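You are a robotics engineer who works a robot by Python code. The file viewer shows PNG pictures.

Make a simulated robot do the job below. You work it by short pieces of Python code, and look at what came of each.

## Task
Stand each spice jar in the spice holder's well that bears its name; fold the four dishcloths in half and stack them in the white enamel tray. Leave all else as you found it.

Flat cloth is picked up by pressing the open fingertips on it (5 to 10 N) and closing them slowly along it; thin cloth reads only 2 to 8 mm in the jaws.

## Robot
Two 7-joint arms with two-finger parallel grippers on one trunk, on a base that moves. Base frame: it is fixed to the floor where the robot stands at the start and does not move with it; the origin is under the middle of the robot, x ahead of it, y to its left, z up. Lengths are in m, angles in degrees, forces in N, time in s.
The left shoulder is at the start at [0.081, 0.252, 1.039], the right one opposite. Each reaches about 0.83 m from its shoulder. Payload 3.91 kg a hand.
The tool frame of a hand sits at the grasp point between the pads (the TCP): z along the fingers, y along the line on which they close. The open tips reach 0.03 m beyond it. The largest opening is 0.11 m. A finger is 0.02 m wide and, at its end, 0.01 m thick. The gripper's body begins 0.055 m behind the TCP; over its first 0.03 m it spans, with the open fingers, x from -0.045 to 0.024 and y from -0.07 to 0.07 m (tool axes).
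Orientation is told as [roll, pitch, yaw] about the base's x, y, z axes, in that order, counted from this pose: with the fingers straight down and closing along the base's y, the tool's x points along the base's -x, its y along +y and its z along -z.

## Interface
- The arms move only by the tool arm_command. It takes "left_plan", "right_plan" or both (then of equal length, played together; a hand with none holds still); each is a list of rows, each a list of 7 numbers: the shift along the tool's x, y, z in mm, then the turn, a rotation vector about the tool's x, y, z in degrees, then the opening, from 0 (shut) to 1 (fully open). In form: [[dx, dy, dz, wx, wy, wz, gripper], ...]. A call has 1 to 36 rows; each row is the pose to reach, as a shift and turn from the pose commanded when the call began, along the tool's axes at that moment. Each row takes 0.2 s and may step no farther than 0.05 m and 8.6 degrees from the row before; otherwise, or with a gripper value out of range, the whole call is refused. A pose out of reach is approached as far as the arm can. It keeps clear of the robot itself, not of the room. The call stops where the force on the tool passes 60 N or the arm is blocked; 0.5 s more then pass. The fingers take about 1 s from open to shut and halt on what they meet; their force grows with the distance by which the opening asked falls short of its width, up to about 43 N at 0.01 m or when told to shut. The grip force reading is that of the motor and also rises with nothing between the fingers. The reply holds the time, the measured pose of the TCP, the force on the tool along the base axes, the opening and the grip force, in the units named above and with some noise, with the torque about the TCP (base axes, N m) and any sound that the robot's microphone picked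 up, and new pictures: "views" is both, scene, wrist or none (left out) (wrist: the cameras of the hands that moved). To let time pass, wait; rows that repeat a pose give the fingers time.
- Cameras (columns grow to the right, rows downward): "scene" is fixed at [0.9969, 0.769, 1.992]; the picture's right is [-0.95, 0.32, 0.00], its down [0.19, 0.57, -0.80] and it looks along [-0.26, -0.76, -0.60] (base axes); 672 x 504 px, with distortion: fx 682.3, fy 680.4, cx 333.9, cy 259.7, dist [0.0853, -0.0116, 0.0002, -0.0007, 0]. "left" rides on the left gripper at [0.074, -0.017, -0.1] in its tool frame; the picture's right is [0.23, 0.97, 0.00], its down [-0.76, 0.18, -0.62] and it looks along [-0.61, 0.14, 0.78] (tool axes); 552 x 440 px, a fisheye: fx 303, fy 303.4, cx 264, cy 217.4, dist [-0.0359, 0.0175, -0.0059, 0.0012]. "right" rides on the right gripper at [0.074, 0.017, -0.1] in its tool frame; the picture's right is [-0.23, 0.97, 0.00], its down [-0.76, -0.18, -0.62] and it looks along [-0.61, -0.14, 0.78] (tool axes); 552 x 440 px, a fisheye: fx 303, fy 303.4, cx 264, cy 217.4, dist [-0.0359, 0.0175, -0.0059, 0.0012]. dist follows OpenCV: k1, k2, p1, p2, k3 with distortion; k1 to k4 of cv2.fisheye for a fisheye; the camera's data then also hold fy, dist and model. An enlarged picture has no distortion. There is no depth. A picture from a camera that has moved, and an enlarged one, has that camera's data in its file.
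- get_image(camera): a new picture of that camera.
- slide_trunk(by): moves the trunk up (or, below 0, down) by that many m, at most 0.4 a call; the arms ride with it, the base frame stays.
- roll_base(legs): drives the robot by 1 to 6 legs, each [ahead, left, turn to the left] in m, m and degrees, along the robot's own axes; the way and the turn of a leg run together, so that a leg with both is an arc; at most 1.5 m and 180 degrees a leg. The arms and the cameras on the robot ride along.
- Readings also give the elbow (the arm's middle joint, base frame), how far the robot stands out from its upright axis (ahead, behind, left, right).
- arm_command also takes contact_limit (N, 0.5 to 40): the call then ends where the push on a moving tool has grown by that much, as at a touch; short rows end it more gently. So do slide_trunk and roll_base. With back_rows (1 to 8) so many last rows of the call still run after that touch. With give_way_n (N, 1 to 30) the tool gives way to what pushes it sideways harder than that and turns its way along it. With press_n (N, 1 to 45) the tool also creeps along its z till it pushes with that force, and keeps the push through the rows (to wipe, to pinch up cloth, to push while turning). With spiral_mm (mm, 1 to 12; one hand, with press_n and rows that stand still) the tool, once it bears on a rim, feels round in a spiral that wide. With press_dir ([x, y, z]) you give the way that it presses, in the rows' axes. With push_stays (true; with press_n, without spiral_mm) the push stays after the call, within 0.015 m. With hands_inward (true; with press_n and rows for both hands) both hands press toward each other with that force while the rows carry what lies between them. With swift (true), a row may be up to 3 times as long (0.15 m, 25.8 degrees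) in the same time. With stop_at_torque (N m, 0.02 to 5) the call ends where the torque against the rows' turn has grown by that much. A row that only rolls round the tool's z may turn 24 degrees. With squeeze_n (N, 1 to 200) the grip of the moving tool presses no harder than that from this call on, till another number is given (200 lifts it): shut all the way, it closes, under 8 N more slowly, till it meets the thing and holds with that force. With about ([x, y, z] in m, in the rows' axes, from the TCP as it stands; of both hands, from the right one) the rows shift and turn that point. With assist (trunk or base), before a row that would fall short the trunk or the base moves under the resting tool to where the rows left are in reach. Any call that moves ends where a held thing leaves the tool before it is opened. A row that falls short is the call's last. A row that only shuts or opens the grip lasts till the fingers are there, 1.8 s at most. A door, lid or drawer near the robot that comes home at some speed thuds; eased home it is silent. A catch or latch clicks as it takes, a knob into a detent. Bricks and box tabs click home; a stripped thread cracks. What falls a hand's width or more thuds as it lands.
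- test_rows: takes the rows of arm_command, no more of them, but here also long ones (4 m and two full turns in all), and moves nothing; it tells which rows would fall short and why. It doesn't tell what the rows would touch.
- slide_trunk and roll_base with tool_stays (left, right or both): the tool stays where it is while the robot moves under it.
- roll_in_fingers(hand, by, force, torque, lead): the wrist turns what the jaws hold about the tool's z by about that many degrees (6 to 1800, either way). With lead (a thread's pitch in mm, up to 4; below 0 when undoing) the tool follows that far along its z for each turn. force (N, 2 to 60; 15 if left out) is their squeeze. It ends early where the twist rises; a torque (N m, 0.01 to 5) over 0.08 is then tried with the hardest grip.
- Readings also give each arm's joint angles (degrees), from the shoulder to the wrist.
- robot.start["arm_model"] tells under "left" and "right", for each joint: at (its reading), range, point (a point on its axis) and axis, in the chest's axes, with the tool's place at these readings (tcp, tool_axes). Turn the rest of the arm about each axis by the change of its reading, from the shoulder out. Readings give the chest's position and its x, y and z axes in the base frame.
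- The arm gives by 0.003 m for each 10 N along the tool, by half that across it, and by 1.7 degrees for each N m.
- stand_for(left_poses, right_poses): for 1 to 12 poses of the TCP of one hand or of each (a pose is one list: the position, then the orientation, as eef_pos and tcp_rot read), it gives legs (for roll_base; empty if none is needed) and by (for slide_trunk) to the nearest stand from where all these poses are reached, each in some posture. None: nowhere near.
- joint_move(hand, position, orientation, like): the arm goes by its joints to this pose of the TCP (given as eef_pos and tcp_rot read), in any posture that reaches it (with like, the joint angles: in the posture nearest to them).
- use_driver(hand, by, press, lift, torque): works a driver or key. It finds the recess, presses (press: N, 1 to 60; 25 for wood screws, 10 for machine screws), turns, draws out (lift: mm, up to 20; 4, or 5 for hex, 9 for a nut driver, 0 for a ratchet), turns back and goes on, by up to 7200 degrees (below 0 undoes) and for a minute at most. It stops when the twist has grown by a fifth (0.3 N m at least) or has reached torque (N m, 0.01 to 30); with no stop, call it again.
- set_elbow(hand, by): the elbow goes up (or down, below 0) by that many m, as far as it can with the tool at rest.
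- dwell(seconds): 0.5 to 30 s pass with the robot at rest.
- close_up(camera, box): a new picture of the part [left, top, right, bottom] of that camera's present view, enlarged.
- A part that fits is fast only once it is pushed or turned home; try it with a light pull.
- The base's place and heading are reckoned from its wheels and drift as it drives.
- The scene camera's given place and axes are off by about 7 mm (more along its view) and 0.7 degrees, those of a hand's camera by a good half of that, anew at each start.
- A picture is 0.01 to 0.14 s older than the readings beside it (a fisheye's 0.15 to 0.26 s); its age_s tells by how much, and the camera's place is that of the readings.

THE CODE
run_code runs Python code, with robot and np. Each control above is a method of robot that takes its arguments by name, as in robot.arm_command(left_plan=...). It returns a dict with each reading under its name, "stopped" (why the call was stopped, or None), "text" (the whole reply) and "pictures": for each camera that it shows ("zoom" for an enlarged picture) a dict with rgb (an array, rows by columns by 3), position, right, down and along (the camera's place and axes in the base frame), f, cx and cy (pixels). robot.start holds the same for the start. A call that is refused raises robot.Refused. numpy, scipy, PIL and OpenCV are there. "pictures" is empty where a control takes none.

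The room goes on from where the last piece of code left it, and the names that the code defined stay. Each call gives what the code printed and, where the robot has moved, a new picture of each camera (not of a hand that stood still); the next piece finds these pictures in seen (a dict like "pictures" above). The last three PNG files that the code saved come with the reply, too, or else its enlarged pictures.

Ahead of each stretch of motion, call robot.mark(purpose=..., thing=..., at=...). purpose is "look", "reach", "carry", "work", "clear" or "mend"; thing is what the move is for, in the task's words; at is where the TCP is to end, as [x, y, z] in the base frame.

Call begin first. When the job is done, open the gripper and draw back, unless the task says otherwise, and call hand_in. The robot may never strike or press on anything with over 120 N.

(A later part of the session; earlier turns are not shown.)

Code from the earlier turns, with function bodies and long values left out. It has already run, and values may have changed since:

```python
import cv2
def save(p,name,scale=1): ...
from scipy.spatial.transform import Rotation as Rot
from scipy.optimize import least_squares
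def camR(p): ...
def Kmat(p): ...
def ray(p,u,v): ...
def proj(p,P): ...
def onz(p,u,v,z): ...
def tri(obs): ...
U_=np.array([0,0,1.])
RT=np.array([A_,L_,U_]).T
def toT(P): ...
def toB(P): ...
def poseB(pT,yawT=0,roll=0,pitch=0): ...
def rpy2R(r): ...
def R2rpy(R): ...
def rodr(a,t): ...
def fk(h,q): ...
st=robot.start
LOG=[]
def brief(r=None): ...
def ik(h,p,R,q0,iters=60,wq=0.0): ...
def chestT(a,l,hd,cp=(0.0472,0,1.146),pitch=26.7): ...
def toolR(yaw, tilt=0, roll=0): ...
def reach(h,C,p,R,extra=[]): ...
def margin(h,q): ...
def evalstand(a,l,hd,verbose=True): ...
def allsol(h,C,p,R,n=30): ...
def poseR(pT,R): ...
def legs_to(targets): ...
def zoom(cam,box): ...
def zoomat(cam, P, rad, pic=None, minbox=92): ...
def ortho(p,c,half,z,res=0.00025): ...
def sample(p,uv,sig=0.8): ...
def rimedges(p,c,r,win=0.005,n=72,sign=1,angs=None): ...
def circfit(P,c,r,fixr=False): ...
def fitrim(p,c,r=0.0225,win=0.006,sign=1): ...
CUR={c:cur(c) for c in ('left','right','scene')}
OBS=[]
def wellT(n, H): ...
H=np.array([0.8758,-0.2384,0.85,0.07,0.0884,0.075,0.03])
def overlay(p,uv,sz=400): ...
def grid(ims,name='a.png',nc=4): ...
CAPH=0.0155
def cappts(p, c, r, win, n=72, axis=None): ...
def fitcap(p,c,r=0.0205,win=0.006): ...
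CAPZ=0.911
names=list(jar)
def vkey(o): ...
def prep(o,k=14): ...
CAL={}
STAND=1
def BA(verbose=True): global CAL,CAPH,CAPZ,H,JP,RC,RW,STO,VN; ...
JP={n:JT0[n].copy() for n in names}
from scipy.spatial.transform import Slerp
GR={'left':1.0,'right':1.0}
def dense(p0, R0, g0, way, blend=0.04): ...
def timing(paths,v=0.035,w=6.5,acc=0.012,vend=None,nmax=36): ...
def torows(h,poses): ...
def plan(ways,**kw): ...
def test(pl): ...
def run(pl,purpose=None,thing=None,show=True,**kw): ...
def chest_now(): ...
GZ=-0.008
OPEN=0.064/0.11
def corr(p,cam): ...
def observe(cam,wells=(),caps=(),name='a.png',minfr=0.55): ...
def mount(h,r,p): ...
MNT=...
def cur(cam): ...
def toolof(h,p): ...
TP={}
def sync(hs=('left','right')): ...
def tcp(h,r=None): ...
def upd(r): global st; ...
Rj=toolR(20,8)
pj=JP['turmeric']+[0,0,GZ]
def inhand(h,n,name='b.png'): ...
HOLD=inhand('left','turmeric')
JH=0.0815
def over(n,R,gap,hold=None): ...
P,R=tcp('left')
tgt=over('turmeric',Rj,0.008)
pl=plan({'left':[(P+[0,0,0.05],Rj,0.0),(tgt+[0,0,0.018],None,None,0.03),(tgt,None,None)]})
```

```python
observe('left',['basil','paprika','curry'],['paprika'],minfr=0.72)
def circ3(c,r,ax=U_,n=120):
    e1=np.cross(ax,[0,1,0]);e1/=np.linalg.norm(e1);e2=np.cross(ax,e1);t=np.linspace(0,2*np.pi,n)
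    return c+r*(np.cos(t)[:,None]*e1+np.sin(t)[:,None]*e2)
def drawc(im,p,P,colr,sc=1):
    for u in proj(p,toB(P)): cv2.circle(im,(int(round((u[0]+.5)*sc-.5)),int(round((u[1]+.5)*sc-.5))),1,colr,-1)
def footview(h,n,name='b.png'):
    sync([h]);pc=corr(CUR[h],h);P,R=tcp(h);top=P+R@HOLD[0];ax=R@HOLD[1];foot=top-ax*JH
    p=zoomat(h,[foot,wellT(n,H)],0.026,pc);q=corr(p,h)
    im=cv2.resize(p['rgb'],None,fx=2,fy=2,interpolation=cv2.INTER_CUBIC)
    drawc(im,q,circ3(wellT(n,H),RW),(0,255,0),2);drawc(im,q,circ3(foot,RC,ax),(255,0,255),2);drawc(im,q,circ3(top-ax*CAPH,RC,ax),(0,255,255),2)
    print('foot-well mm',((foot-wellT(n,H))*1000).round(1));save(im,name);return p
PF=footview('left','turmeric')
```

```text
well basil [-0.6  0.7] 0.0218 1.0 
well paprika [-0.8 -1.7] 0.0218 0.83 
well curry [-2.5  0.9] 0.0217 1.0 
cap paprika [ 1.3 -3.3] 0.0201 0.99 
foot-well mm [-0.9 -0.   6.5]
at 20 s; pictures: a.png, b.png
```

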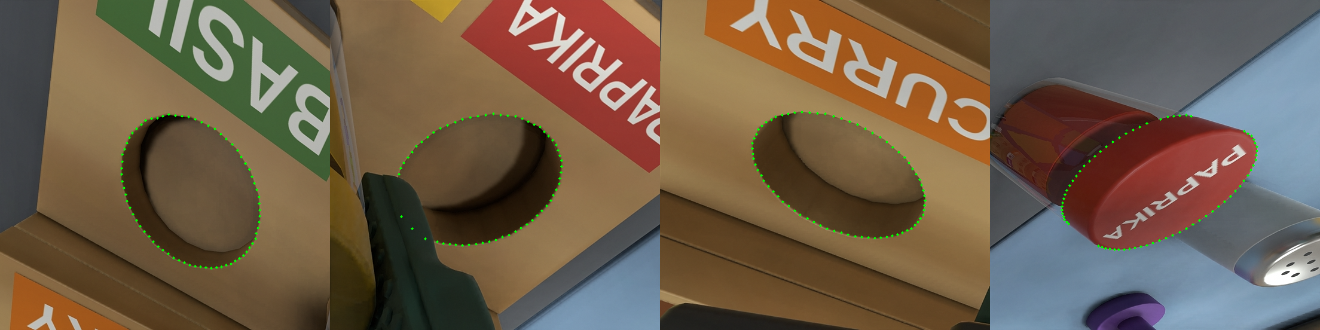

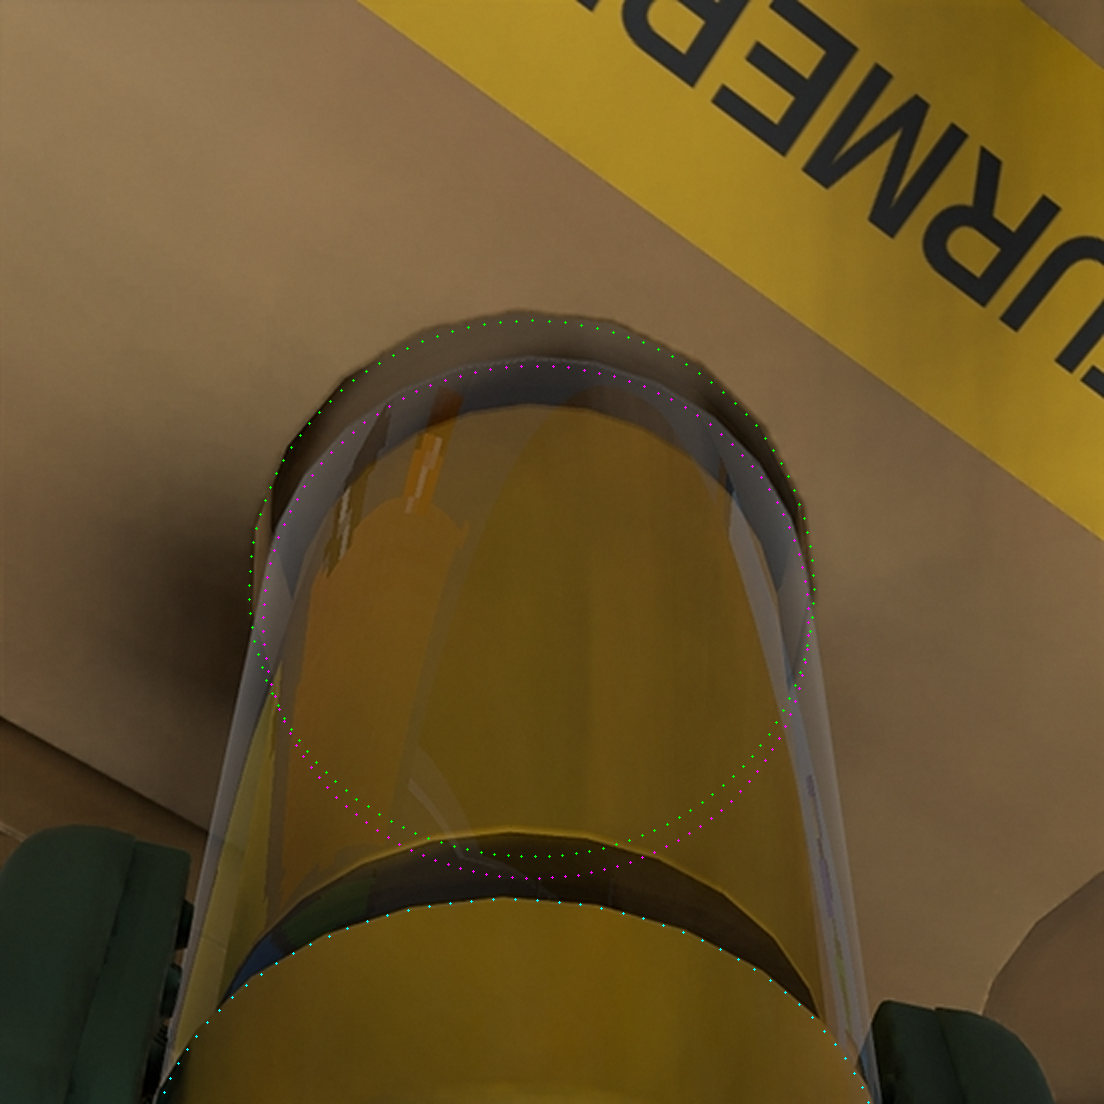

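```python
def BA(verbose=True):
    global H,CAL,JP,RW,RC,CAPZ,CAPH,STO,VN
    for o in OBS: prep(o)
    views=sorted({vkey(o) for o in OBS if o['cam']!='scene'});stands=sorted({o['stand'] for o in OBS}-{STAND})
    x0=[];sg=[];mu=[];ix={}
    def add(k,v,s,m=None):
        v=np.atleast_1d(np.array(v,float));ix[k]=slice(len(x0),len(x0)+len(v));x0.extend(v);sg.extend(np.broadcast_to(s,v.shape));mu.extend(v if m is None else np.broadcast_to(m,v.shape))
    for c in ('left','right'): add(c,CAL.get(c,np.zeros(6)),[.003]*3+[np.radians(.3)]*3,0)
    add('scene',CAL.get('scene',np.zeros(6)),[.02]*3+[np.radians(.8)]*3,0)
    for s in stands: add(('st',s),np.zeros(3),[.02,.02,.03],0)
    for v in views: add(v,np.zeros(6),[.0003]*3+[np.radians(.04)]*3,0)
    add('H',H,1);add('rw',0.022,1);add('rc',0.0205,1);add('cz',CAPZ,1);add('ch',CAPH,1)
    for n in names: add(n,JP[n][:2],1)
    for i,o in enumerate(OBS):
        if o['kind']=='held': add(('h',i),[0,0],[.01,.0003],0)
    x0=np.array(x0);sg=np.array(sg);mu=np.array(mu)
    def res(x,split=False):
        out=[];cache={}
        for i,o in enumerate(OBS):
            k=vkey(o) if 'vk' not in o else o['vk'];o['vk']=k
            if k not in cache:
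                d=x[ix[o['cam']]].copy()
                if o['cam']!='scene': d+=x[ix[k]]
                C=o['C']+o['R']@d[:3];R=o['R']@Rot.from_rotvec(d[3:]).as_matrix()
                if o['cam']!='scene' and o['stand']!=STAND:
                    s=x[ix[('st',o['stand'])]];Rz=rodr(U_,s[2]);c0=np.array([.8,-.35,0]);C=Rz@(C-c0)+c0+[s[0],s[1],0];R=Rz@R
                cache[k]=(C,R)
            C,R=cache[k];D=o['xn']@R.T
            if o['kind']=='well': c=wellT(o['name'],x[ix['H']]);z=c[2];r=x[ix['rw']][0]
            else:
                z=x[ix['cz']][0]-o['nr']*x[ix['ch']][0];r=x[ix['rc']][0]
                if o['kind']=='cap': c=x[ix[o['name']]]
                else:
                    P,Rt=o['tool'];s=x[ix[('h',i)]];c=P+s[0]*np.cross(Rt[:,1],U_)+s[1]*Rt[:,1]
            t=(z-C[2])/D[:,2];P=C+D*t[:,None]
            out.append((np.linalg.norm(P[:,:2]-c[:2],axis=1)-r)/(0.0003 if o['cam']!='scene' else 0.0008))
        if split: return out
        return np.r_[np.concatenate(out),(x-mu)/sg]
    s=least_squares(res,x0,x_scale=np.minimum(sg,0.003),loss='linear');x=s.x
    sd=np.sqrt(np.diag(np.linalg.inv(s.jac.T@s.jac)))
    H=x[ix['H']];RW=x[ix['rw']][0];RC=x[ix['rc']][0];CAPZ=x[ix['cz']][0];CAPH=x[ix['ch']][0]
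    for c in ('left','right','scene'): CAL[c]=x[ix[c]]
    for n in names: JP[n]=np.r_[x[ix[n]],CAPZ]
    VN={v:x[ix[v]] for v in views}
    if verbose:
        rr=res(x,True);print('rms',round(np.sqrt(np.mean(np.concatenate(rr)**2)),2),'worst',sorted([(round(float(np.sqrt(np.mean(r**2))),1),o['cam'],o['kind'],o['name']) for r,o in zip(rr,OBS)])[-3:])
        for c in ('left','right','scene'): print(c,(CAL[c][:3]*1000).round(1),np.degrees(CAL[c][3:]).round(2),'sd',(sd[ix[c]][:3]*1000).round(1),np.degrees(sd[ix[c]][3:]).round(2))
        print('H',H,'sd',sd[ix['H']][:4]);print('rw,rc,cz,ch',round(RW,4),round(RC,4),round(CAPZ,4),round(CAPH,4))
        print('view noise max',round(np.abs(np.array(list(VN.values()))[:,:3]).max()*1000,2),round(np.degrees(np.abs(np.array(list(VN.values()))[:,3:]).max()),2))
# the lid in the hand: seen now, but the same in the tool frame as at the grasp
def reposed(p,h,tool):
    q=dict(p);P,R=tool;Rb=RT@R;q['position']=toB(P)+Rb@MNT[h][0];q['right'],q['down'],q['along']=(Rb@MNT[h][1]).T;return q
GRASP=(np.array([0.6885,-0.3405,0.8988]),tcp('left')[1])
P,R=tcp('left');ph=zoomat('left',P+R@HOLD[0],0.026,corr(CUR['left'],'left'));ph=reposed(ph,'left',GRASP)
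c,r_,uv,near,fr=fitcap(corr(ph,'left'),GRASP[0]+GRASP[1]@HOLD[0],win=0.003);print(c,r_,fr)
OBS.append(dict(cam='left',p=ph,kind='held',name='turmeric',uv=uv,near=near,stand=1,tool=GRASP))
BA()
c[2]=CAPZ;c,r_,uv,near,fr=fitcap(corr(ph,'left'),c,win=0.003);HOLD=(GRASP[1].T@(c-GRASP[0]),GRASP[1].T@U_);print(HOLD,r_)
PF=footview('left','turmeric')
```

```text
[ 0.6902 -0.3419  0.9058] 0.02086911043536239 0.7916666666666666
rms 0.49 worst [(0.9, 'right', 'cap', 'paprika'), (0.9, 'right', 'cap', 'turmeric'), (0.9, 'right', 'well', 'paprika')]
left [-2.4  4.6  0.4] [ 0.22 -0.19  0.08] sd [0.5 1.4 1.3] [0.05 0.08 0.08]
right [ 1.9 -0.3  1.5] [ 0.03 -0.25  0.1 ] sd [0.9 1.5 1.5] [0.04 0.07 0.09]
scene [13.9 -1.4  8.2] [-0.4  -0.27 -0.22] sd [3.3 2.1 2.7] [0.05 0.11 0.07]
H [ 0.8819 -0.2386  0.8463 -0.0475  0.0899  0.0759  0.03  ] sd [0.0007 0.0005 0.0018 0.1032]
rw,rc,cz,ch 0.0221 0.0208 0.9059 0.0154
view noise max 1.36 0.13
(array([-0.0032, -0.0003, -0.0067]), array([-0.1394, -0.0026, -0.9902])) 0.021144630373666075
foot-well mm [-0.9  0.2  6.7]
at 20 s; pictures: b.png
```

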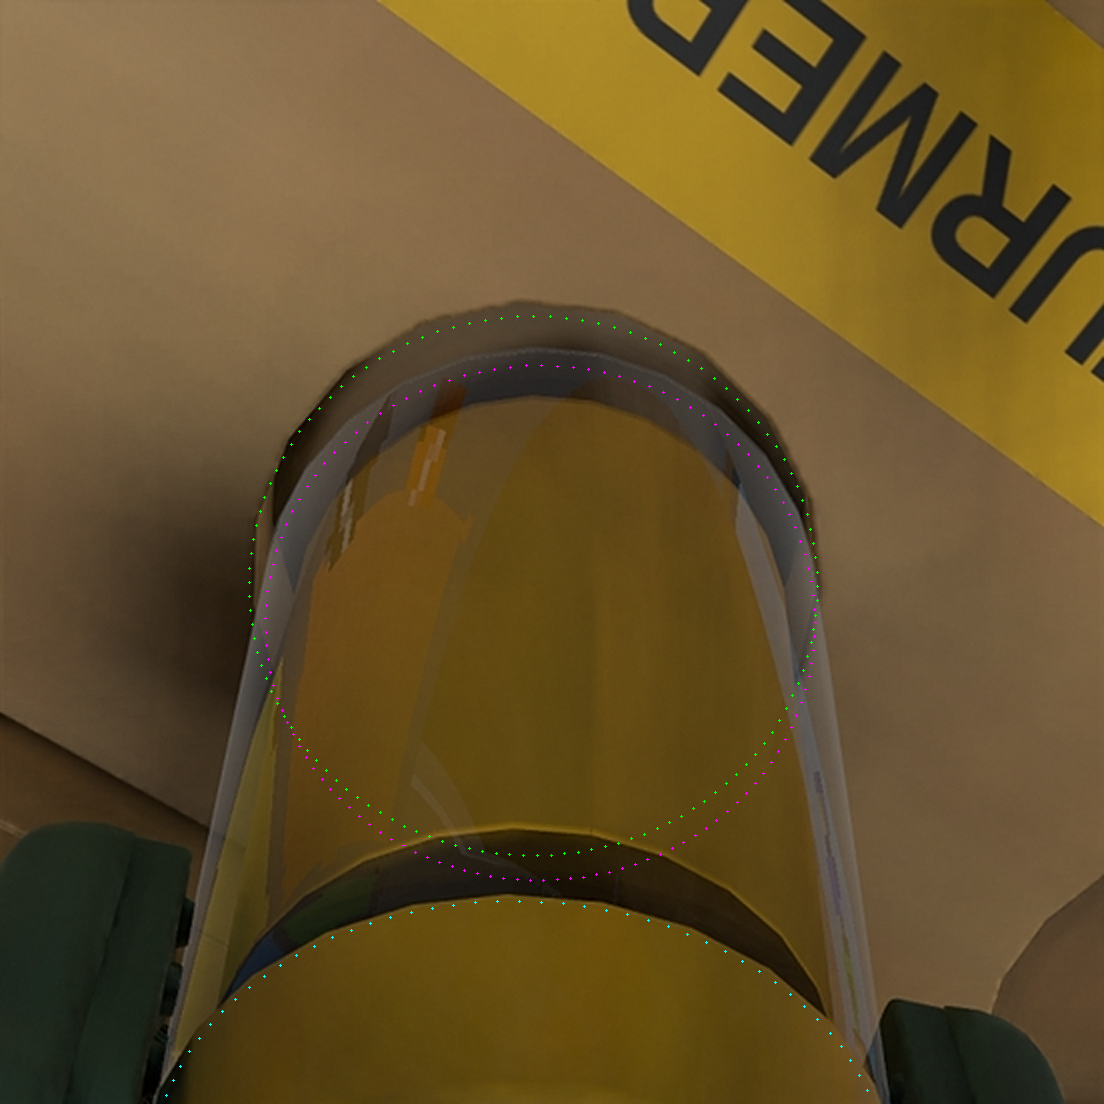

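```python
def lower(h,n,corr_mm,gap_mm,depth=0.019,limit=5):
    P,R=tcp(h);d=np.array([corr_mm[0],corr_mm[1],0])/1000;g=gap_mm/1000
    zs=[g*0.45,g]+list(g+np.linspace(0,depth,5)[1:])
    pl={h:[(P+d-[0,0,z],R,0.0) for z in zs]}
    r=run(pl,'carry',n+' jar',contact_limit=limit)
    print('sunk mm',round((P[2]-tcp(h)[0][2]-g)*1000,1));return r
r=lower('left','turmeric',(0.9,-0.2),6.7)
```

```text
left T [ 0.8795 -0.3144  0.9068] err mm [-0.2  0.6  5. ] deg 0.15 F [-0.4 -0.8  0.4] w 0.0415 gf 16.4 elbow [ 0.664 -0.081  1.1  ] q [109.6, 8.5, -87.5, 76.7, 75.2, -88.0, 77.6]
STOPPED stopped in row 6 (left hand): the force on the tool changed by as much as was asked; the commanded pose now lies on the row's line, as far along as the tool got
["left joints allow a turn about the tool's z of: [250.0, -110.0]", "stopped in row 6 (left hand): the force on the tool changed by as much as was asked; the commanded pose now lies on the row's line, as far along as the tool got"]
sunk mm 14.0
at 22 s; pictures: scene, left
```

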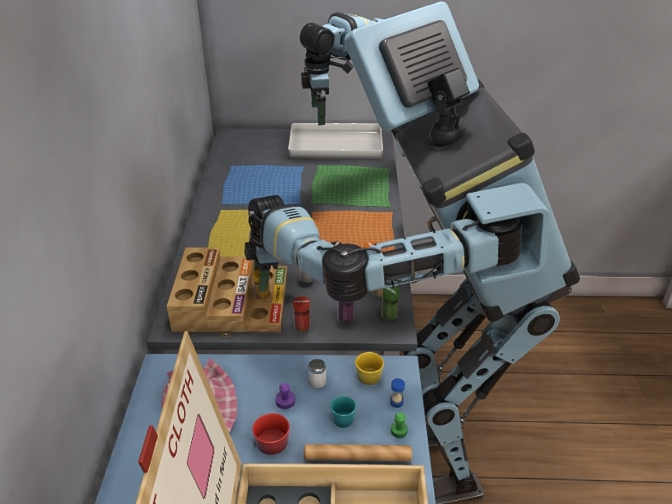

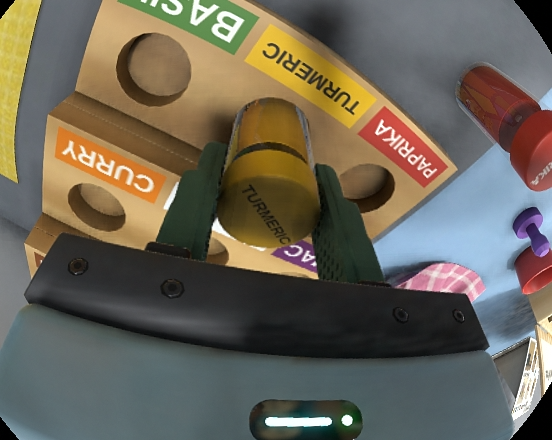

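```python
def release(h,n):
    P,R=tcp(h);r=run({h:[(P,R,OPEN)]},'clear',n+' jar',show=False)
def approach(h,n,R,via=(),rise=0.055,above=0.048):
    P,R0=tcp(h);pj=JP[n]+[0,0,GZ]
    way=([(P+[0,0,rise+0.015],R0,OPEN,0.025)] if rise else [])+list(via)+[(pj+[0,0,above],R,OPEN)]
    pl=plan({h:way});r=test(pl)
    assert 'every row is in reach' in r['text']
    return run(pl,'reach',n+' jar')
release('left','turmeric')
Rj=toolR(0,8)
r=approach('left','paprika',Rj)
observe('left',[],['paprika','salt','sumac'],minfr=0.72)
```

```text
rows 9 every row is in reach
left T [ 0.7732 -0.2158  0.9467] err mm [ 0.2 -0.6  0.8] deg 0.25 F [-0.6 -0.2 -0.4] w 0.0645 gf 0.1 elbow [0.596 0.054 1.111] q [110.6, 34.5, -83.6, 112.2, 79.0, -91.4, 66.2]
["left joints allow a turn about the tool's z of: [240.0, -110.0]"]
cap paprika [-3.1  2.4] 0.0209 0.94 
salt outside
sumac outside
at 25 s; pictures: scene, left, a.png
```

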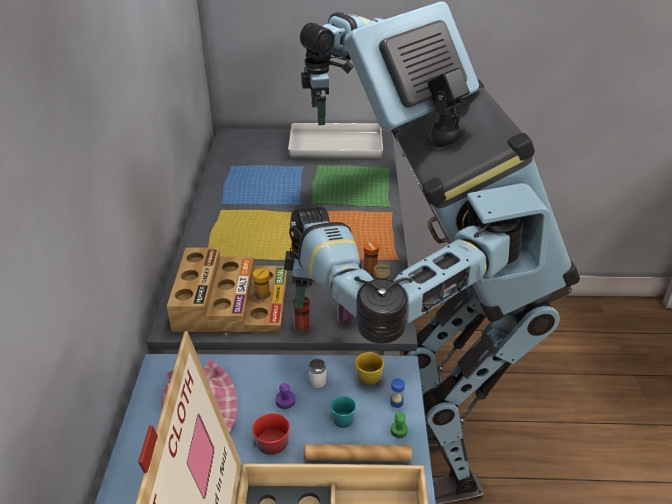

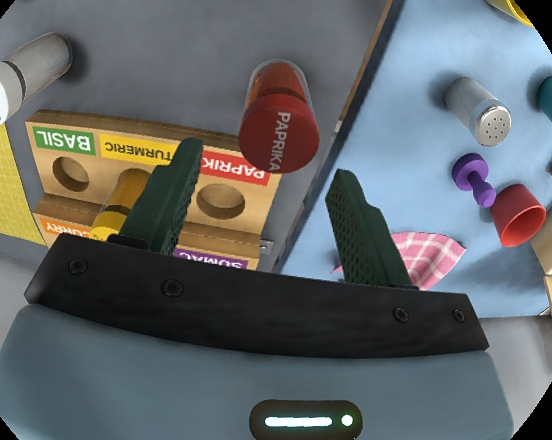

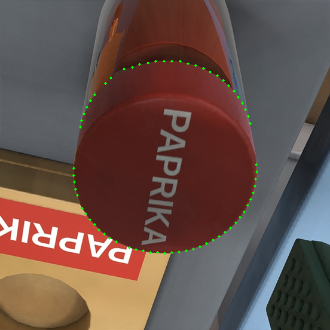

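```python
def seecap(h,n,name='a.png'):
    sync([h]);pc=corr(CUR[h],h);p=zoomat(h,JP[n],0.03,pc);c,r_,uv,near,fr=fitcap(corr(p,h),JP[n],win=0.006)
    print(n,'lid off map mm',((c-JP[n])*1000).round(1)[:2],round(r_,4),round(fr,2))
    if name: save(overlay(p,uv,400),name)
    return c,(fr>0.7 and abs(r_-RC)<0.0008)
def seewell(h,n):
    pc=corr(CUR[h],h);c0=wellT(n,H);p=zoomat(h,c0,0.03,pc);c,r_,uv,fr=fitrim(corr(p,h),c0,RW,win=0.005)
    print(n,'well off map mm',((c-c0)*1000).round(1)[:2],round(r_,4),round(fr,2));return c-c0,(fr>0.72 and abs(r_-RW)<0.0008)
def grasp(h,n,c,R):
    global HOLD,GRASP
    pj=c+[0,0,GZ];pl=plan({h:[(pj,R,OPEN)]},v=0.02,acc=0.008);pl[h].append((pj,R,0.0))
    run(pl,'reach',n+' jar',squeeze_n=20);GRASP=tcp(h);P,R=GRASP
    p=zoomat(h,c,0.026,corr(CUR[h],h));c2,r_,uv,near,fr=fitcap(corr(p,h),c,win=0.004)
    HOLD=(R.T@(c2-P),R.T@U_);print('held',(HOLD[0]*1000).round(1),round(r_,4),round(fr,2));save(overlay(p,uv,400),'a.png')
    return dict(cam=h,p=p,kind='held',name=n,uv=uv,near=near,stand=STAND,tool=GRASP)
c,ok=seecap('left','paprika');dw,okw=seewell('left','paprika');seewell('left','basil')
assert ok
o=grasp('left','paprika',c,Rj)
```

```text
paprika lid off map mm [-3.1  2.4] 0.0209 0.94
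paprika well off map mm [-3.3  1.2] 0.0222 1.0
basil well off map mm [-4.8  0.8] 0.0221 1.0
left T [ 0.7706 -0.2129  0.8969] err mm [ 0.7 -0.1 -1. ] deg 0.37 F [-0.1  0.8 -0.3] w 0.0413 gf 16.7 elbow [0.59  0.055 1.093] q [106.6, 35.1, -87.3, 111.7, 74.2, -87.1, 65.9]
["left joints allow a turn about the tool's z of: [240.0, -110.0]"]
held [-4.2 -0.4 -8.5] 0.021 0.89
at 28 s; pictures: scene, left, a.png
```

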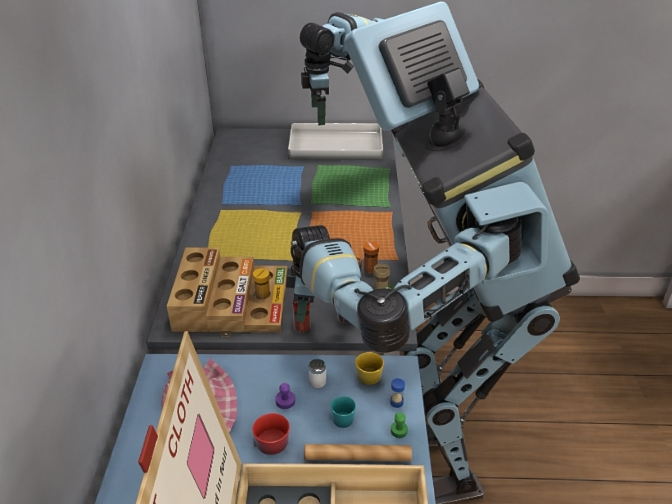

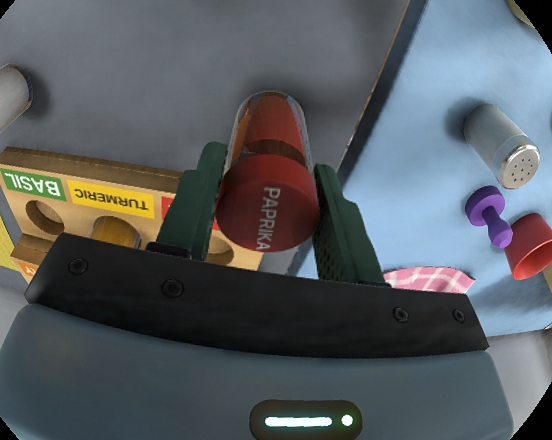

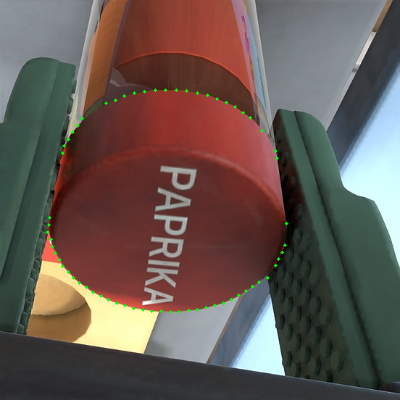

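```python
RB=0.0211
FILLED={'turmeric'}
def carry(h,n,R,lift,via=(),gap=0.009,top=0.018):
    P,R0=tcp(h);tgt=over(n,R,gap)
    way=[(P+[0,0,lift],R0,0.0,0.03)]+list(via)+[(tgt+[0,0,top],R,None,0.03),(tgt,None,None)]
    pl=plan({h:way});r=test(pl)
    assert 'every row is in reach' in r['text']
    return run(pl,'carry',n+' jar')
def raysT(q,uv):
    return np.c_[(uv[:,0]-q['cx'])/q['f'],(uv[:,1]-q['cy'])/q['f'],np.ones(len(uv))]@(RT.T@camR(q)).T
def hover(h,n,others=None,dw0=(0,0,0),win=0.0015):
    sync([h]);pc=corr(CUR[h],h);P,R=tcp(h);Cc=toT(pc['position'])
    # holder's offset in this very view, from free wells
    data=[]
    for m in (others if others is not None else [m for m in names if m!=n and m not in FILLED]):
        c0=wellT(m,H);u=proj(pc,toB(c0))[0]
        if not (15<u[0]<537 and 10<u[1]<250): continue
        q=corr(zoomat(h,c0,0.028,pc),h)
        try: c,r_,uv,fr=fitrim(q,c0,RW,win=0.005)
        except: continue
        if fr>0.8 and abs(r_-RW)<0.0007: data.append((c0,raysT(q,uv)));print(' ',m,((c-c0)*1000).round(1)[:2],round(r_,4),round(fr,2))
    def f(d):
        out=[]
        for c0,D in data:
            c=c0+d;X=Cc+D*((c[2]-Cc[2])/D[:,2])[:,None];out.append((np.linalg.norm(X[:,:2]-c[:2],axis=1)-RW)/0.0006)
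        return np.r_[np.concatenate(out) if out else [],(d-dw0)/[0.003,0.003,0.0012]]
    dw=least_squares(f,np.array(dw0,float),x_scale=0.001).x
    # lid in the hand: size gives its depth
    top=P+R@HOLD[0];ax=R@HOLD[1];q=corr(zoomat(h,top,0.026,pc),h);c,r_,uv,near,fr=fitcap(q,top,win=0.003)
    print('  holder offset mm',(dw*1000).round(1),'lid moved mm',((c-top)*1000).round(1)[:2],round(r_,4),round(fr,2))
    foot=top-ax*JH;well=wellT(n,H)+dw
    p=zoomat(h,[foot,well],0.026,pc);q=corr(p,h)
    a0=np.arctan2(*(Cc-well)[[1,0]]);angs=a0+np.radians(np.linspace(-68,68,45))
    def arcfit(c,r,sign,w):
        c=c.copy()
        for ww in (w,0.0008):
            X,uv,g=rimedges(q,c,r,ww,sign=sign,angs=angs)
            s=least_squares(lambda x:np.linalg.norm(X[:,:2]-x,axis=1)-r,c[:2],loss='cauchy',f_scale=0.0002);c[:2]=s.x
        return c,uv,np.mean(np.abs(s.fun)<0.0003)
    w2,uvw,fw=arcfit(well,RW,1,win);f2,uvf,ff=arcfit(foot,RB,0,win)
    im=cv2.resize(p['rgb'],None,fx=2,fy=2,interpolation=cv2.INTER_CUBIC)
    drawc(im,q,circ3(w2,RW),(0,255,0),2);drawc(im,q,circ3(f2,RB,ax),(255,0,255),2);save(im[150:850,150:950],'b.png')
    print('  model foot-well',((foot-well)*1000).round(1),' seen: well',((w2-well)*1000).round(1)[:2],round(fw,2),'foot',((f2-foot)*1000).round(1)[:2],round(ff,2),' => foot-well',((f2-w2)*1000).round(1))
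    return (w2-f2)[:2]*1000,(f2-w2)[2]*1000
r=carry('left','paprika',Rj,0.045)
cm,gap=hover('left','paprika')
```

```text
rows 8 every row is in reach
left T [ 0.879  -0.2373  0.9287] err mm [0.5 0.8 0.9] deg 0.11 F [ 0.  -0.1 -2. ] w 0.041 gf 20.9 elbow [ 0.639 -0.014  1.107] q [110.8, 20.6, -85.1, 83.8, 78.0, -87.5, 52.2]
["left joints allow a turn about the tool's z of: [220.0, -120.0]"]
  curry [-2.1  3.6] 0.0217 1.0
  basil [-0.   3.2] 0.0218 1.0
  holder offset mm [ 1.4  1.  -2.9] lid moved mm [0.  0.1] 0.021 0.82
  model foot-well [-0.9 -0.1 12.7]  seen: well [-0.4 -0.4] 0.96 foot [-0.6 -0.1] 1.0  => foot-well [-1.1  0.2 12.7]
at 29 s; pictures: scene, left, b.png
```

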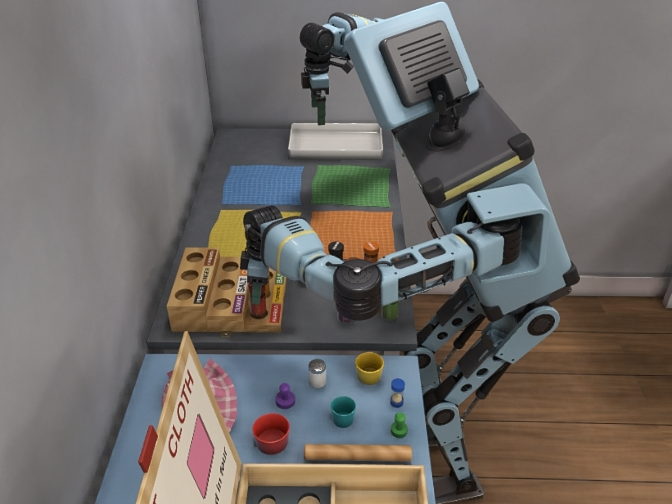

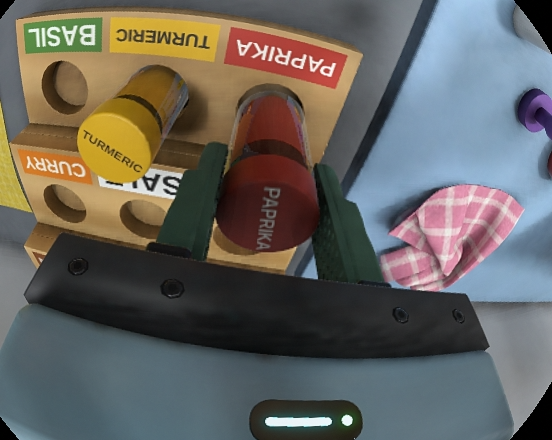

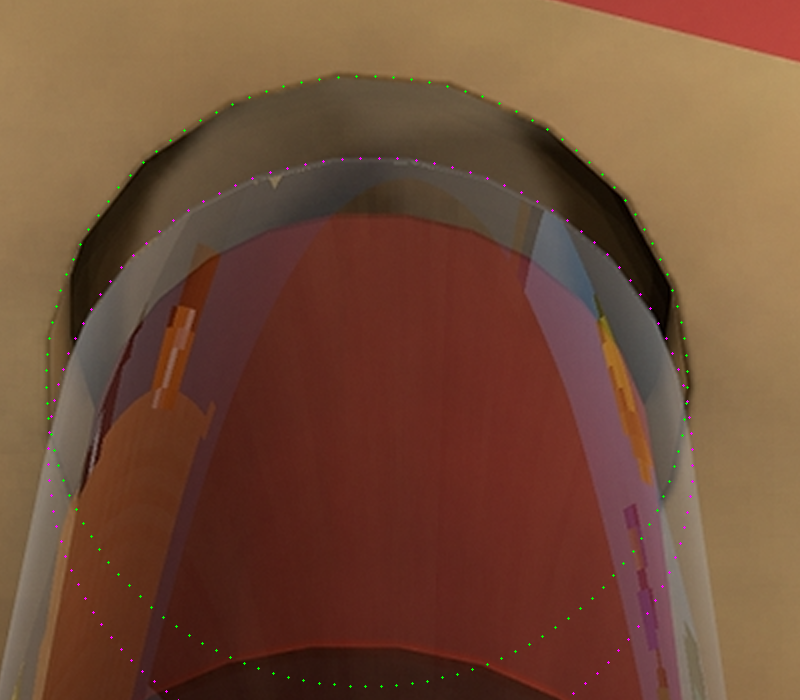

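```python
print(CUR['left']['age_s'],tcp('left')[0])
r=upd(robot.dwell(seconds=0.5));print(tcp('left')[0],toT(r['left_eef_pos']),r['left_ft_force'])
cm,gap=hover('left','paprika')
```

```text
0.23 [ 0.879  -0.2373  0.9287]
[ 0.8791 -0.2371  0.9284] [ 0.8793 -0.2386  0.9277] [-0.2, -0.5, -2.0]
  curry [1.1 0.7] 0.0222 1.0
  basil [0.7 0.5] 0.0222 1.0
  holder offset mm [0.4 1.  0.5] lid moved mm [0.  0.1] 0.021 0.79
  model foot-well [0.1 0.1 9.1]  seen: well [-0.6 -0. ] 0.98 foot [-0.6 -0.1] 1.0  => foot-well [0.2 0.  9.1]
at 30 s; pictures: scene, b.png
```

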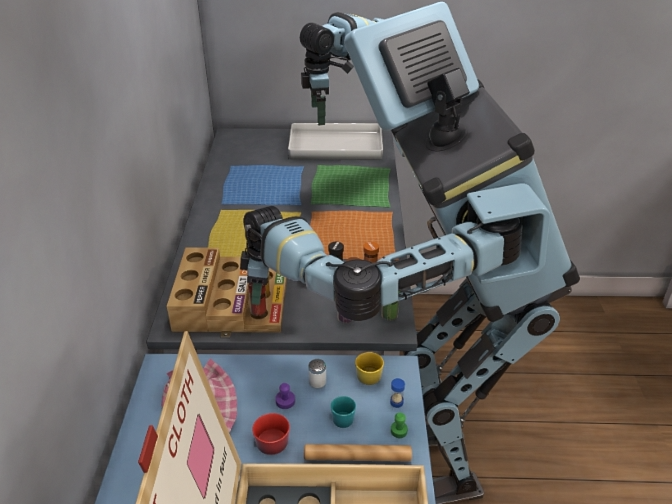

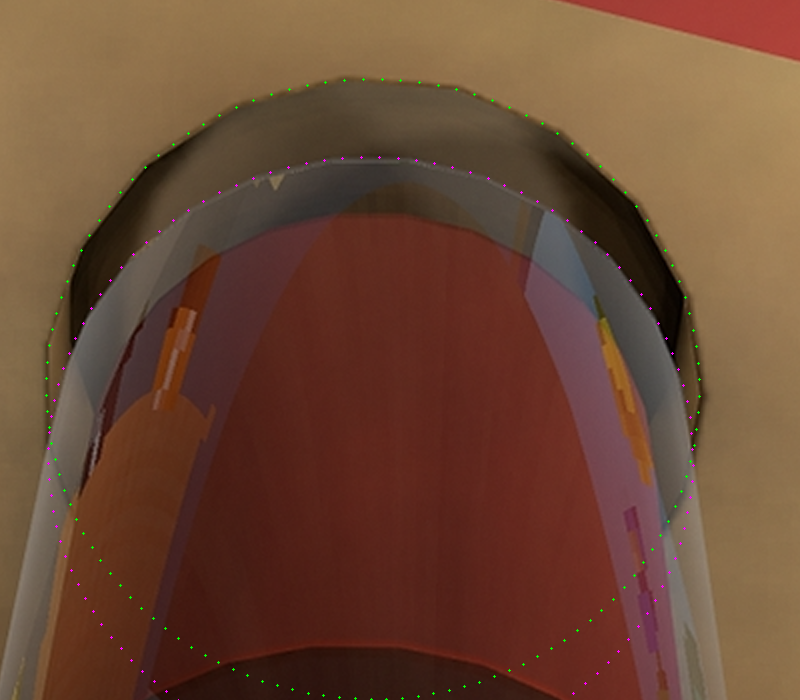

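```python
_plan0=plan
def plan(ways,settle=True,**kw):
    kw.setdefault('nmax',35);pl=_plan0(ways,**kw)
    if settle:
        for h,ps in pl.items():
            a=ps[-2] if len(ps)>1 else (*tcp(h),GR[h]);b=ps[-1];f=0.9
            Rm=Slerp([0,1],Rot.from_matrix([a[1],b[1]]))(f).as_matrix()
            ps.insert(len(ps)-1,(a[0]+(b[0]-a[0])*f,Rm,b[2]))
    return pl
OBS.append(o)
observe('left',['basil','curry'],[],name=None,minfr=0.8)
r=lower('left','paprika',cm,gap)
```

```text
well basil [0.7 0.5] 0.0222 1.0 
well curry [1.1 0.7] 0.0222 1.0 
left T [ 0.879  -0.2372  0.9047] err mm [ 0.1 -0.   4.3] deg 0.11 F [0.6 0.3 0.1] w 0.041 gf 20.7 elbow [ 0.64  -0.014  1.094] q [108.5, 20.5, -85.7, 83.4, 76.0, -85.8, 52.1]
STOPPED stopped in row 6 (left hand): the force on the tool changed by as much as was asked; the commanded pose now lies on the row's line, as far along as the tool got
["left joints allow a turn about the tool's z of: [220.0, -120.0]", "stopped in row 6 (left hand): the force on the tool changed by as much as was asked; the commanded pose now lies on the row's line, as far along as the tool got"]
sunk mm 14.7
at 32 s; pictures: scene, left, 190_zoom.png, 191_zoom.png
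```

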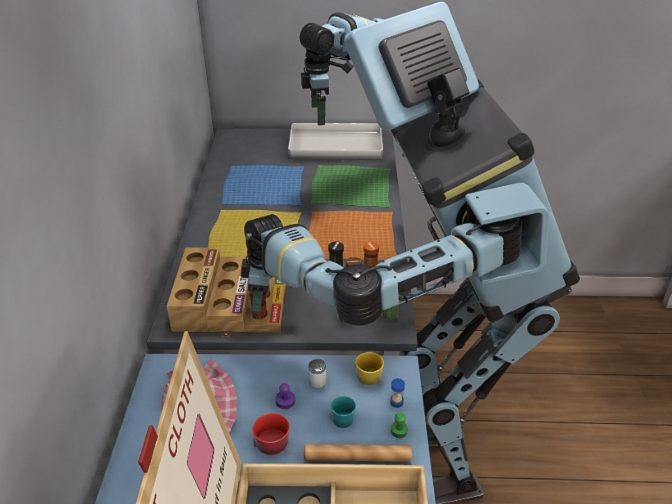

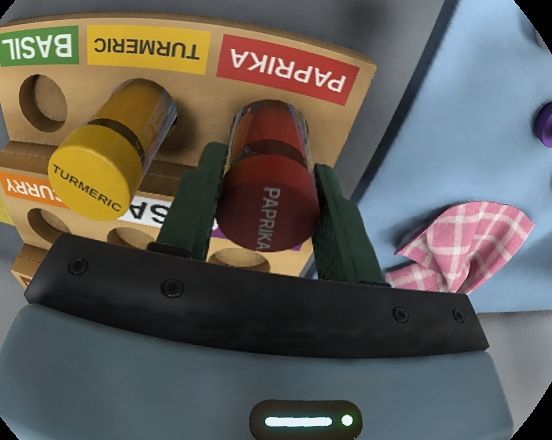

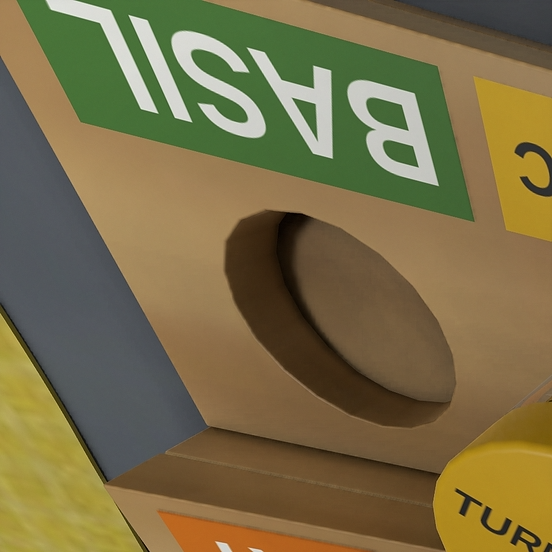

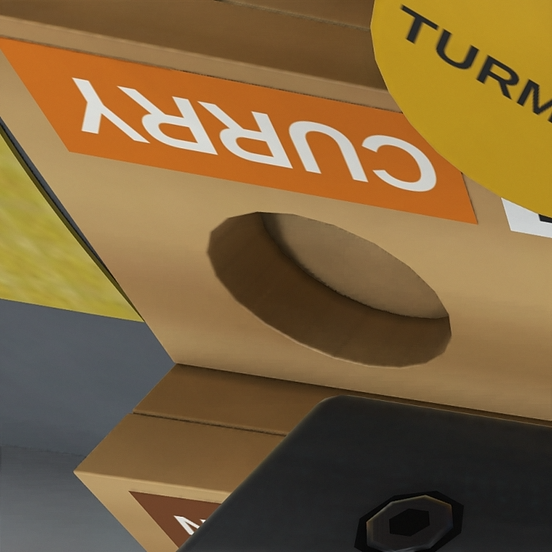

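```python
import inspect
LAG=set()
lv=[]
for o_ in OBS:
    k=vkey(o_)
    if o_['cam']=='left' and o_['kind']!='held' and k not in lv: lv.append(k)
print(lv);LAG=set(lv[1:-1])
_ls=least_squares
def BA(verbose=True):
    global H,CAL,JP,RW,RC,CAPZ,CAPH,STO,VN
    for o in OBS: prep(o)
    views=sorted({vkey(o) for o in OBS if o['cam']!='scene'});stands=sorted({o['stand'] for o in OBS}-{STAND})
    x0=[];sg=[];mu=[];ix={}
    def add(k,v,s,m=None):
        v=np.atleast_1d(np.array(v,float));ix[k]=slice(len(x0),len(x0)+len(v));x0.extend(v);sg.extend(np.broadcast_to(s,v.shape));mu.extend(v if m is None else np.broadcast_to(m,v.shape))
    for c in ('left','right'): add(c,CAL.get(c,np.zeros(6)),[.003]*3+[np.radians(.3)]*3,0)
    add('scene',CAL.get('scene',np.zeros(6)),[.02]*3+[np.radians(.8)]*3,0)
    for s in stands: add(('st',s),np.zeros(3),[.02,.02,.03],0)
    for v in views: add(v,np.zeros(6),np.array([.0005]*3+[np.radians(.06)]*3)*(7 if v in LAG else 1),0)
    add('H',H,1);add('rw',0.022,1);add('rc',0.0205,1);add('cz',CAPZ,1);add('ch',CAPH,1)
    for n in names: add(n,JP[n][:2],1)
    for i,o in enumerate(OBS):
        if o['kind']=='held': add(('h',i),[0,0],[.01,.0003],0)
    x0=np.array(x0);sg=np.array(sg);mu=np.array(mu)
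    def res(x,split=False):
        out=[];cache={}
        for i,o in enumerate(OBS):
            k=vkey(o) if 'vk' not in o else o['vk'];o['vk']=k
            if k not in cache:
                d=x[ix[o['cam']]].copy()
                if o['cam']!='scene': d+=x[ix[k]]*(0.3 if o['kind']=='held' else 1)
                C=o['C']+o['R']@d[:3];R=o['R']@Rot.from_rotvec(d[3:]).as_matrix()
                if o['cam']!='scene' and o['stand']!=STAND:
                    s=x[ix[('st',o['stand'])]];Rz=rodr(U_,s[2]);c0=np.array([.8,-.35,0]);C=Rz@(C-c0)+c0+[s[0],s[1],0];R=Rz@R
                cache[k]=(C,R)
            C,R=cache[k];D=o['xn']@R.T
            if o['kind']=='well': c=wellT(o['name'],x[ix['H']]);z=c[2];r=x[ix['rw']][0]
            else:
                z=x[ix['cz']][0]-o['nr']*x[ix['ch']][0];r=x[ix['rc']][0]
                if o['kind']=='cap': c=x[ix[o['name']]]
                else:
                    P,Rt=o['tool'];s=x[ix[('h',i)]];c=P+s[0]*np.cross(Rt[:,1],U_)+s[1]*Rt[:,1]
            t=(z-C[2])/D[:,2];P=C+D*t[:,None]
            out.append((np.linalg.norm(P[:,:2]-c[:2],axis=1)-r)/(0.0003 if o['cam']!='scene' else 0.0008))
        if split: return out
        return np.r_[np.concatenate(out),(x-mu)/sg]
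    s=least_squares(res,x0,x_scale=np.minimum(sg,0.003),loss='linear');x=s.x
    sd=np.sqrt(np.diag(np.linalg.inv(s.jac.T@s.jac)))
    H=x[ix['H']];RW=x[ix['rw']][0];RC=x[ix['rc']][0];CAPZ=x[ix['cz']][0];CAPH=x[ix['ch']][0]
    for c in ('left','right','scene'): CAL[c]=x[ix[c]]
    for n in names: JP[n]=np.r_[x[ix[n]],CAPZ]
    VN={v:x[ix[v]] for v in views}
    if verbose:
        rr=res(x,True);print('rms',round(np.sqrt(np.mean(np.concatenate(rr)**2)),2),'worst',sorted([(round(float(np.sqrt(np.mean(r**2))),1),o['cam'],o['kind'],o['name']) for r,o in zip(rr,OBS)])[-3:])
        for c in ('left','right','scene'): print(c,(CAL[c][:3]*1000).round(1),np.degrees(CAL[c][3:]).round(2),'sd',(sd[ix[c]][:3]*1000).round(1),np.degrees(sd[ix[c]][3:]).round(2))
        print('H',H,'sd',sd[ix['H']][:4]);print('rw,rc,cz,ch',round(RW,4),round(RC,4),round(CAPZ,4),round(CAPH,4))
        print('view shifts mm',[round(float(np.linalg.norm(v[:3]))*1000,1) for v in VN.values()])
BA();FILLED.add('paprika')
release('left','paprika')
Rj=toolR(-5,18)
r=approach('left','sumac',Rj)
observe('left',[],['sumac','cinnamon','basil','ginger','salt'],minfr=0.75)
```

```text
[('left', 1, np.float64(0.5805), np.float64(-0.629), np.float64(1.1942)), ('left', 1, np.float64(0.5181), np.float64(-0.5077), np.float64(1.0518)), ('left', 1, np.float64(0.4523), np.float64(-0.5639), np.float64(1.0346)), ('left', 1, np.float64(0.6418), np.float64(-0.6019), np.float64(1.0165)), ('left', 1, np.float64(0.5727), np.float64(-0.4434), np.float64(1.0353)), ('left', 1, np.float64(0.6662), np.float64(-0.4984), np.float64(1.0174))]
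rms 0.46 worst [(0.8, 'right', 'well', 'sumac'), (0.9, 'right', 'cap', 'turmeric'), (0.9, 'right', 'well', 'paprika')]
left [-1.5  3.4 -0.2] [ 0.18 -0.22 -0.01] sd [0.5 1.9 1.9] [0.07 0.12 0.13]
right [ 2.8 -0.2  1.3] [ 0.01 -0.15 -0.02] sd [1.4 2.1 2. ] [0.05 0.11 0.13]
scene [19.2 -1.8  9.8] [-0.41 -0.41 -0.31] sd [5.1 2.4 3.9] [0.05 0.14 0.1 ]
H [ 0.8802 -0.2378  0.8472  0.1055  0.0898  0.0758  0.0299] sd [0.0019 0.0005 0.0021 0.1582]
rw,rc,cz,ch 0.0221 0.0207 0.9066 0.0154
view shifts mm [1.1, 0.3, 1.0, 0.2, 3.4, 0.6, 3.2, 0.6, 0.9, 1.0, 0.2]
rows 12 every row is in reach
left T [ 0.661  -0.2494  0.9478] err mm [-1.8 -1.1  1.2] deg 0.44 F [-0.3  0.4 -0.8] w 0.0641 gf 0.0 elbow [0.587 0.061 1.105] q [108.7, 36.7, -84.9, 140.6, 68.2, -94.0, 86.7]
["left joints allow a turn about the tool's z of: [270.0, -90.0]"]
cap sumac [-4.8  0.2] 0.0207 0.89 
cap cinnamon [-4.5  0.2] 0.0208 0.89 
basil outside
ginger outside
cap salt [-4.1  0.1] 0.0209 0.99
at 35 s; pictures: scene, left, a.png
```

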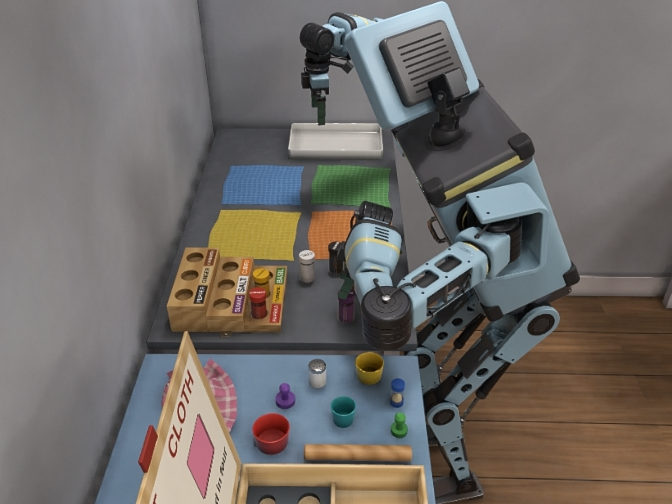

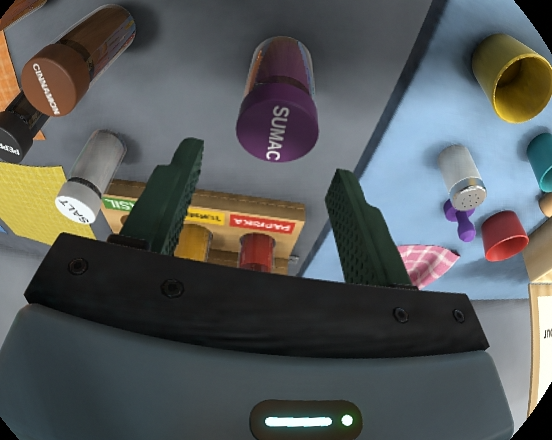

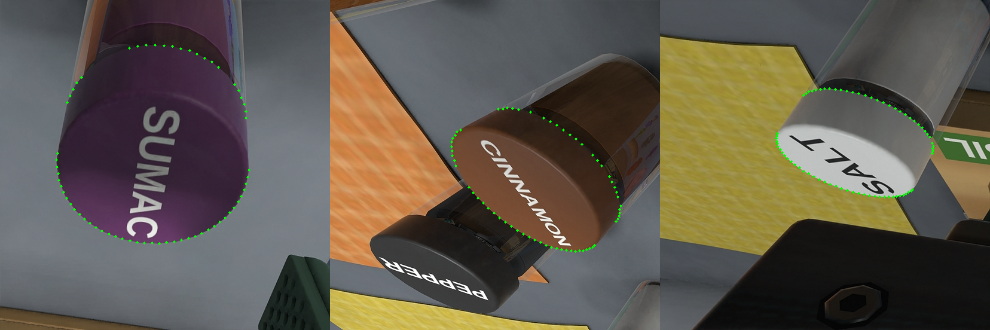

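```python
LAG.add(vkey(OBS[-1]))
o=grasp('left','sumac',JP['sumac']+[-0.002,0,0],Rj)
assert 0.039<st['left_gripper_width']<0.044
OBS.append(o)
_plan1=plan
def plan(ways,settle=1,**kw):
    kw.setdefault('nmax',36-settle);pl=_plan0(ways,**kw)
    if settle:
        for h,ps in pl.items():
            a=ps[-2] if len(ps)>1 else (*tcp(h),GR[h]);b=ps[-1]
            for f in ([0.9] if settle==1 else [0.85,0.98]):
                Rm=Slerp([0,1],Rot.from_matrix([a[1],b[1]]))(f).as_matrix()
                ps.insert(len(ps)-1,(a[0]+(b[0]-a[0])*f,Rm,b[2]))
    return pl
def carry(h,n,R,lift,via=(),gap=0.008,top=0.018):
    P,R0=tcp(h);tgt=over(n,R,gap)
    way=[(P+[0,0,lift],R0,0.0,0.03)]+list(via)+[(tgt+[0,0,top],R,None,0.025),(tgt,None,None)]
    pl=plan({h:way},settle=2,vend=0.007);r=test(pl)
    assert 'every row is in reach' in r['text']
    return run(pl,'carry',n+' jar')
P,R=tcp('left')
r=carry('left','sumac',Rj,0.04,via=[(np.array([0.80,-0.243,P[2]+0.112]),None,None,0.05)],top=0.05)
cm,gap=hover('left','sumac')
```

```text
left T [ 0.6602 -0.248   0.8962] err mm [-0.7  0.3 -2.5] deg 0.3 F [-0.2  0.7 -0.3] w 0.0415 gf 16.6 elbow [0.58  0.064 1.076] q [103.8, 37.5, -91.0, 139.4, 58.9, -90.5, 85.5]
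["left joints allow a turn about the tool's z of: [290.0, -100.0]"]
held [ -1.4  -0.3 -10.5] 0.0201 0.72
rows 18 every row is in reach
left T [ 0.9732 -0.2375  0.9584] err mm [1.4 0.1 2.2] deg 0.38 F [-0.4 -0.9 -1.6] w 0.0415 gf 16.1 elbow [ 0.66  -0.058  1.122] q [113.3, 12.5, -83.2, 63.7, 74.0, -79.0, 35.6]
["left joints allow a turn about the tool's z of: [210.0, -140.0]"]
  salt [-0.8  0.7] 0.0219 1.0
  curry [-0.9  1.2] 0.022 1.0
  cinnamon [-1.9  1.5] 0.0219 1.0
  holder offset mm [-0.1  0.1 -1.2] lid moved mm [-0.  -0.1] 0.0201 0.76
  model foot-well [ 1.8 -0.3 11.5]  seen: well [ 0.1 -0.1] 0.98 foot [ 1.5 -0.3] 0.8  => foot-well [ 3.2 -0.5 11.5]
at 42 s; pictures: scene, left, a.png, b.png
```

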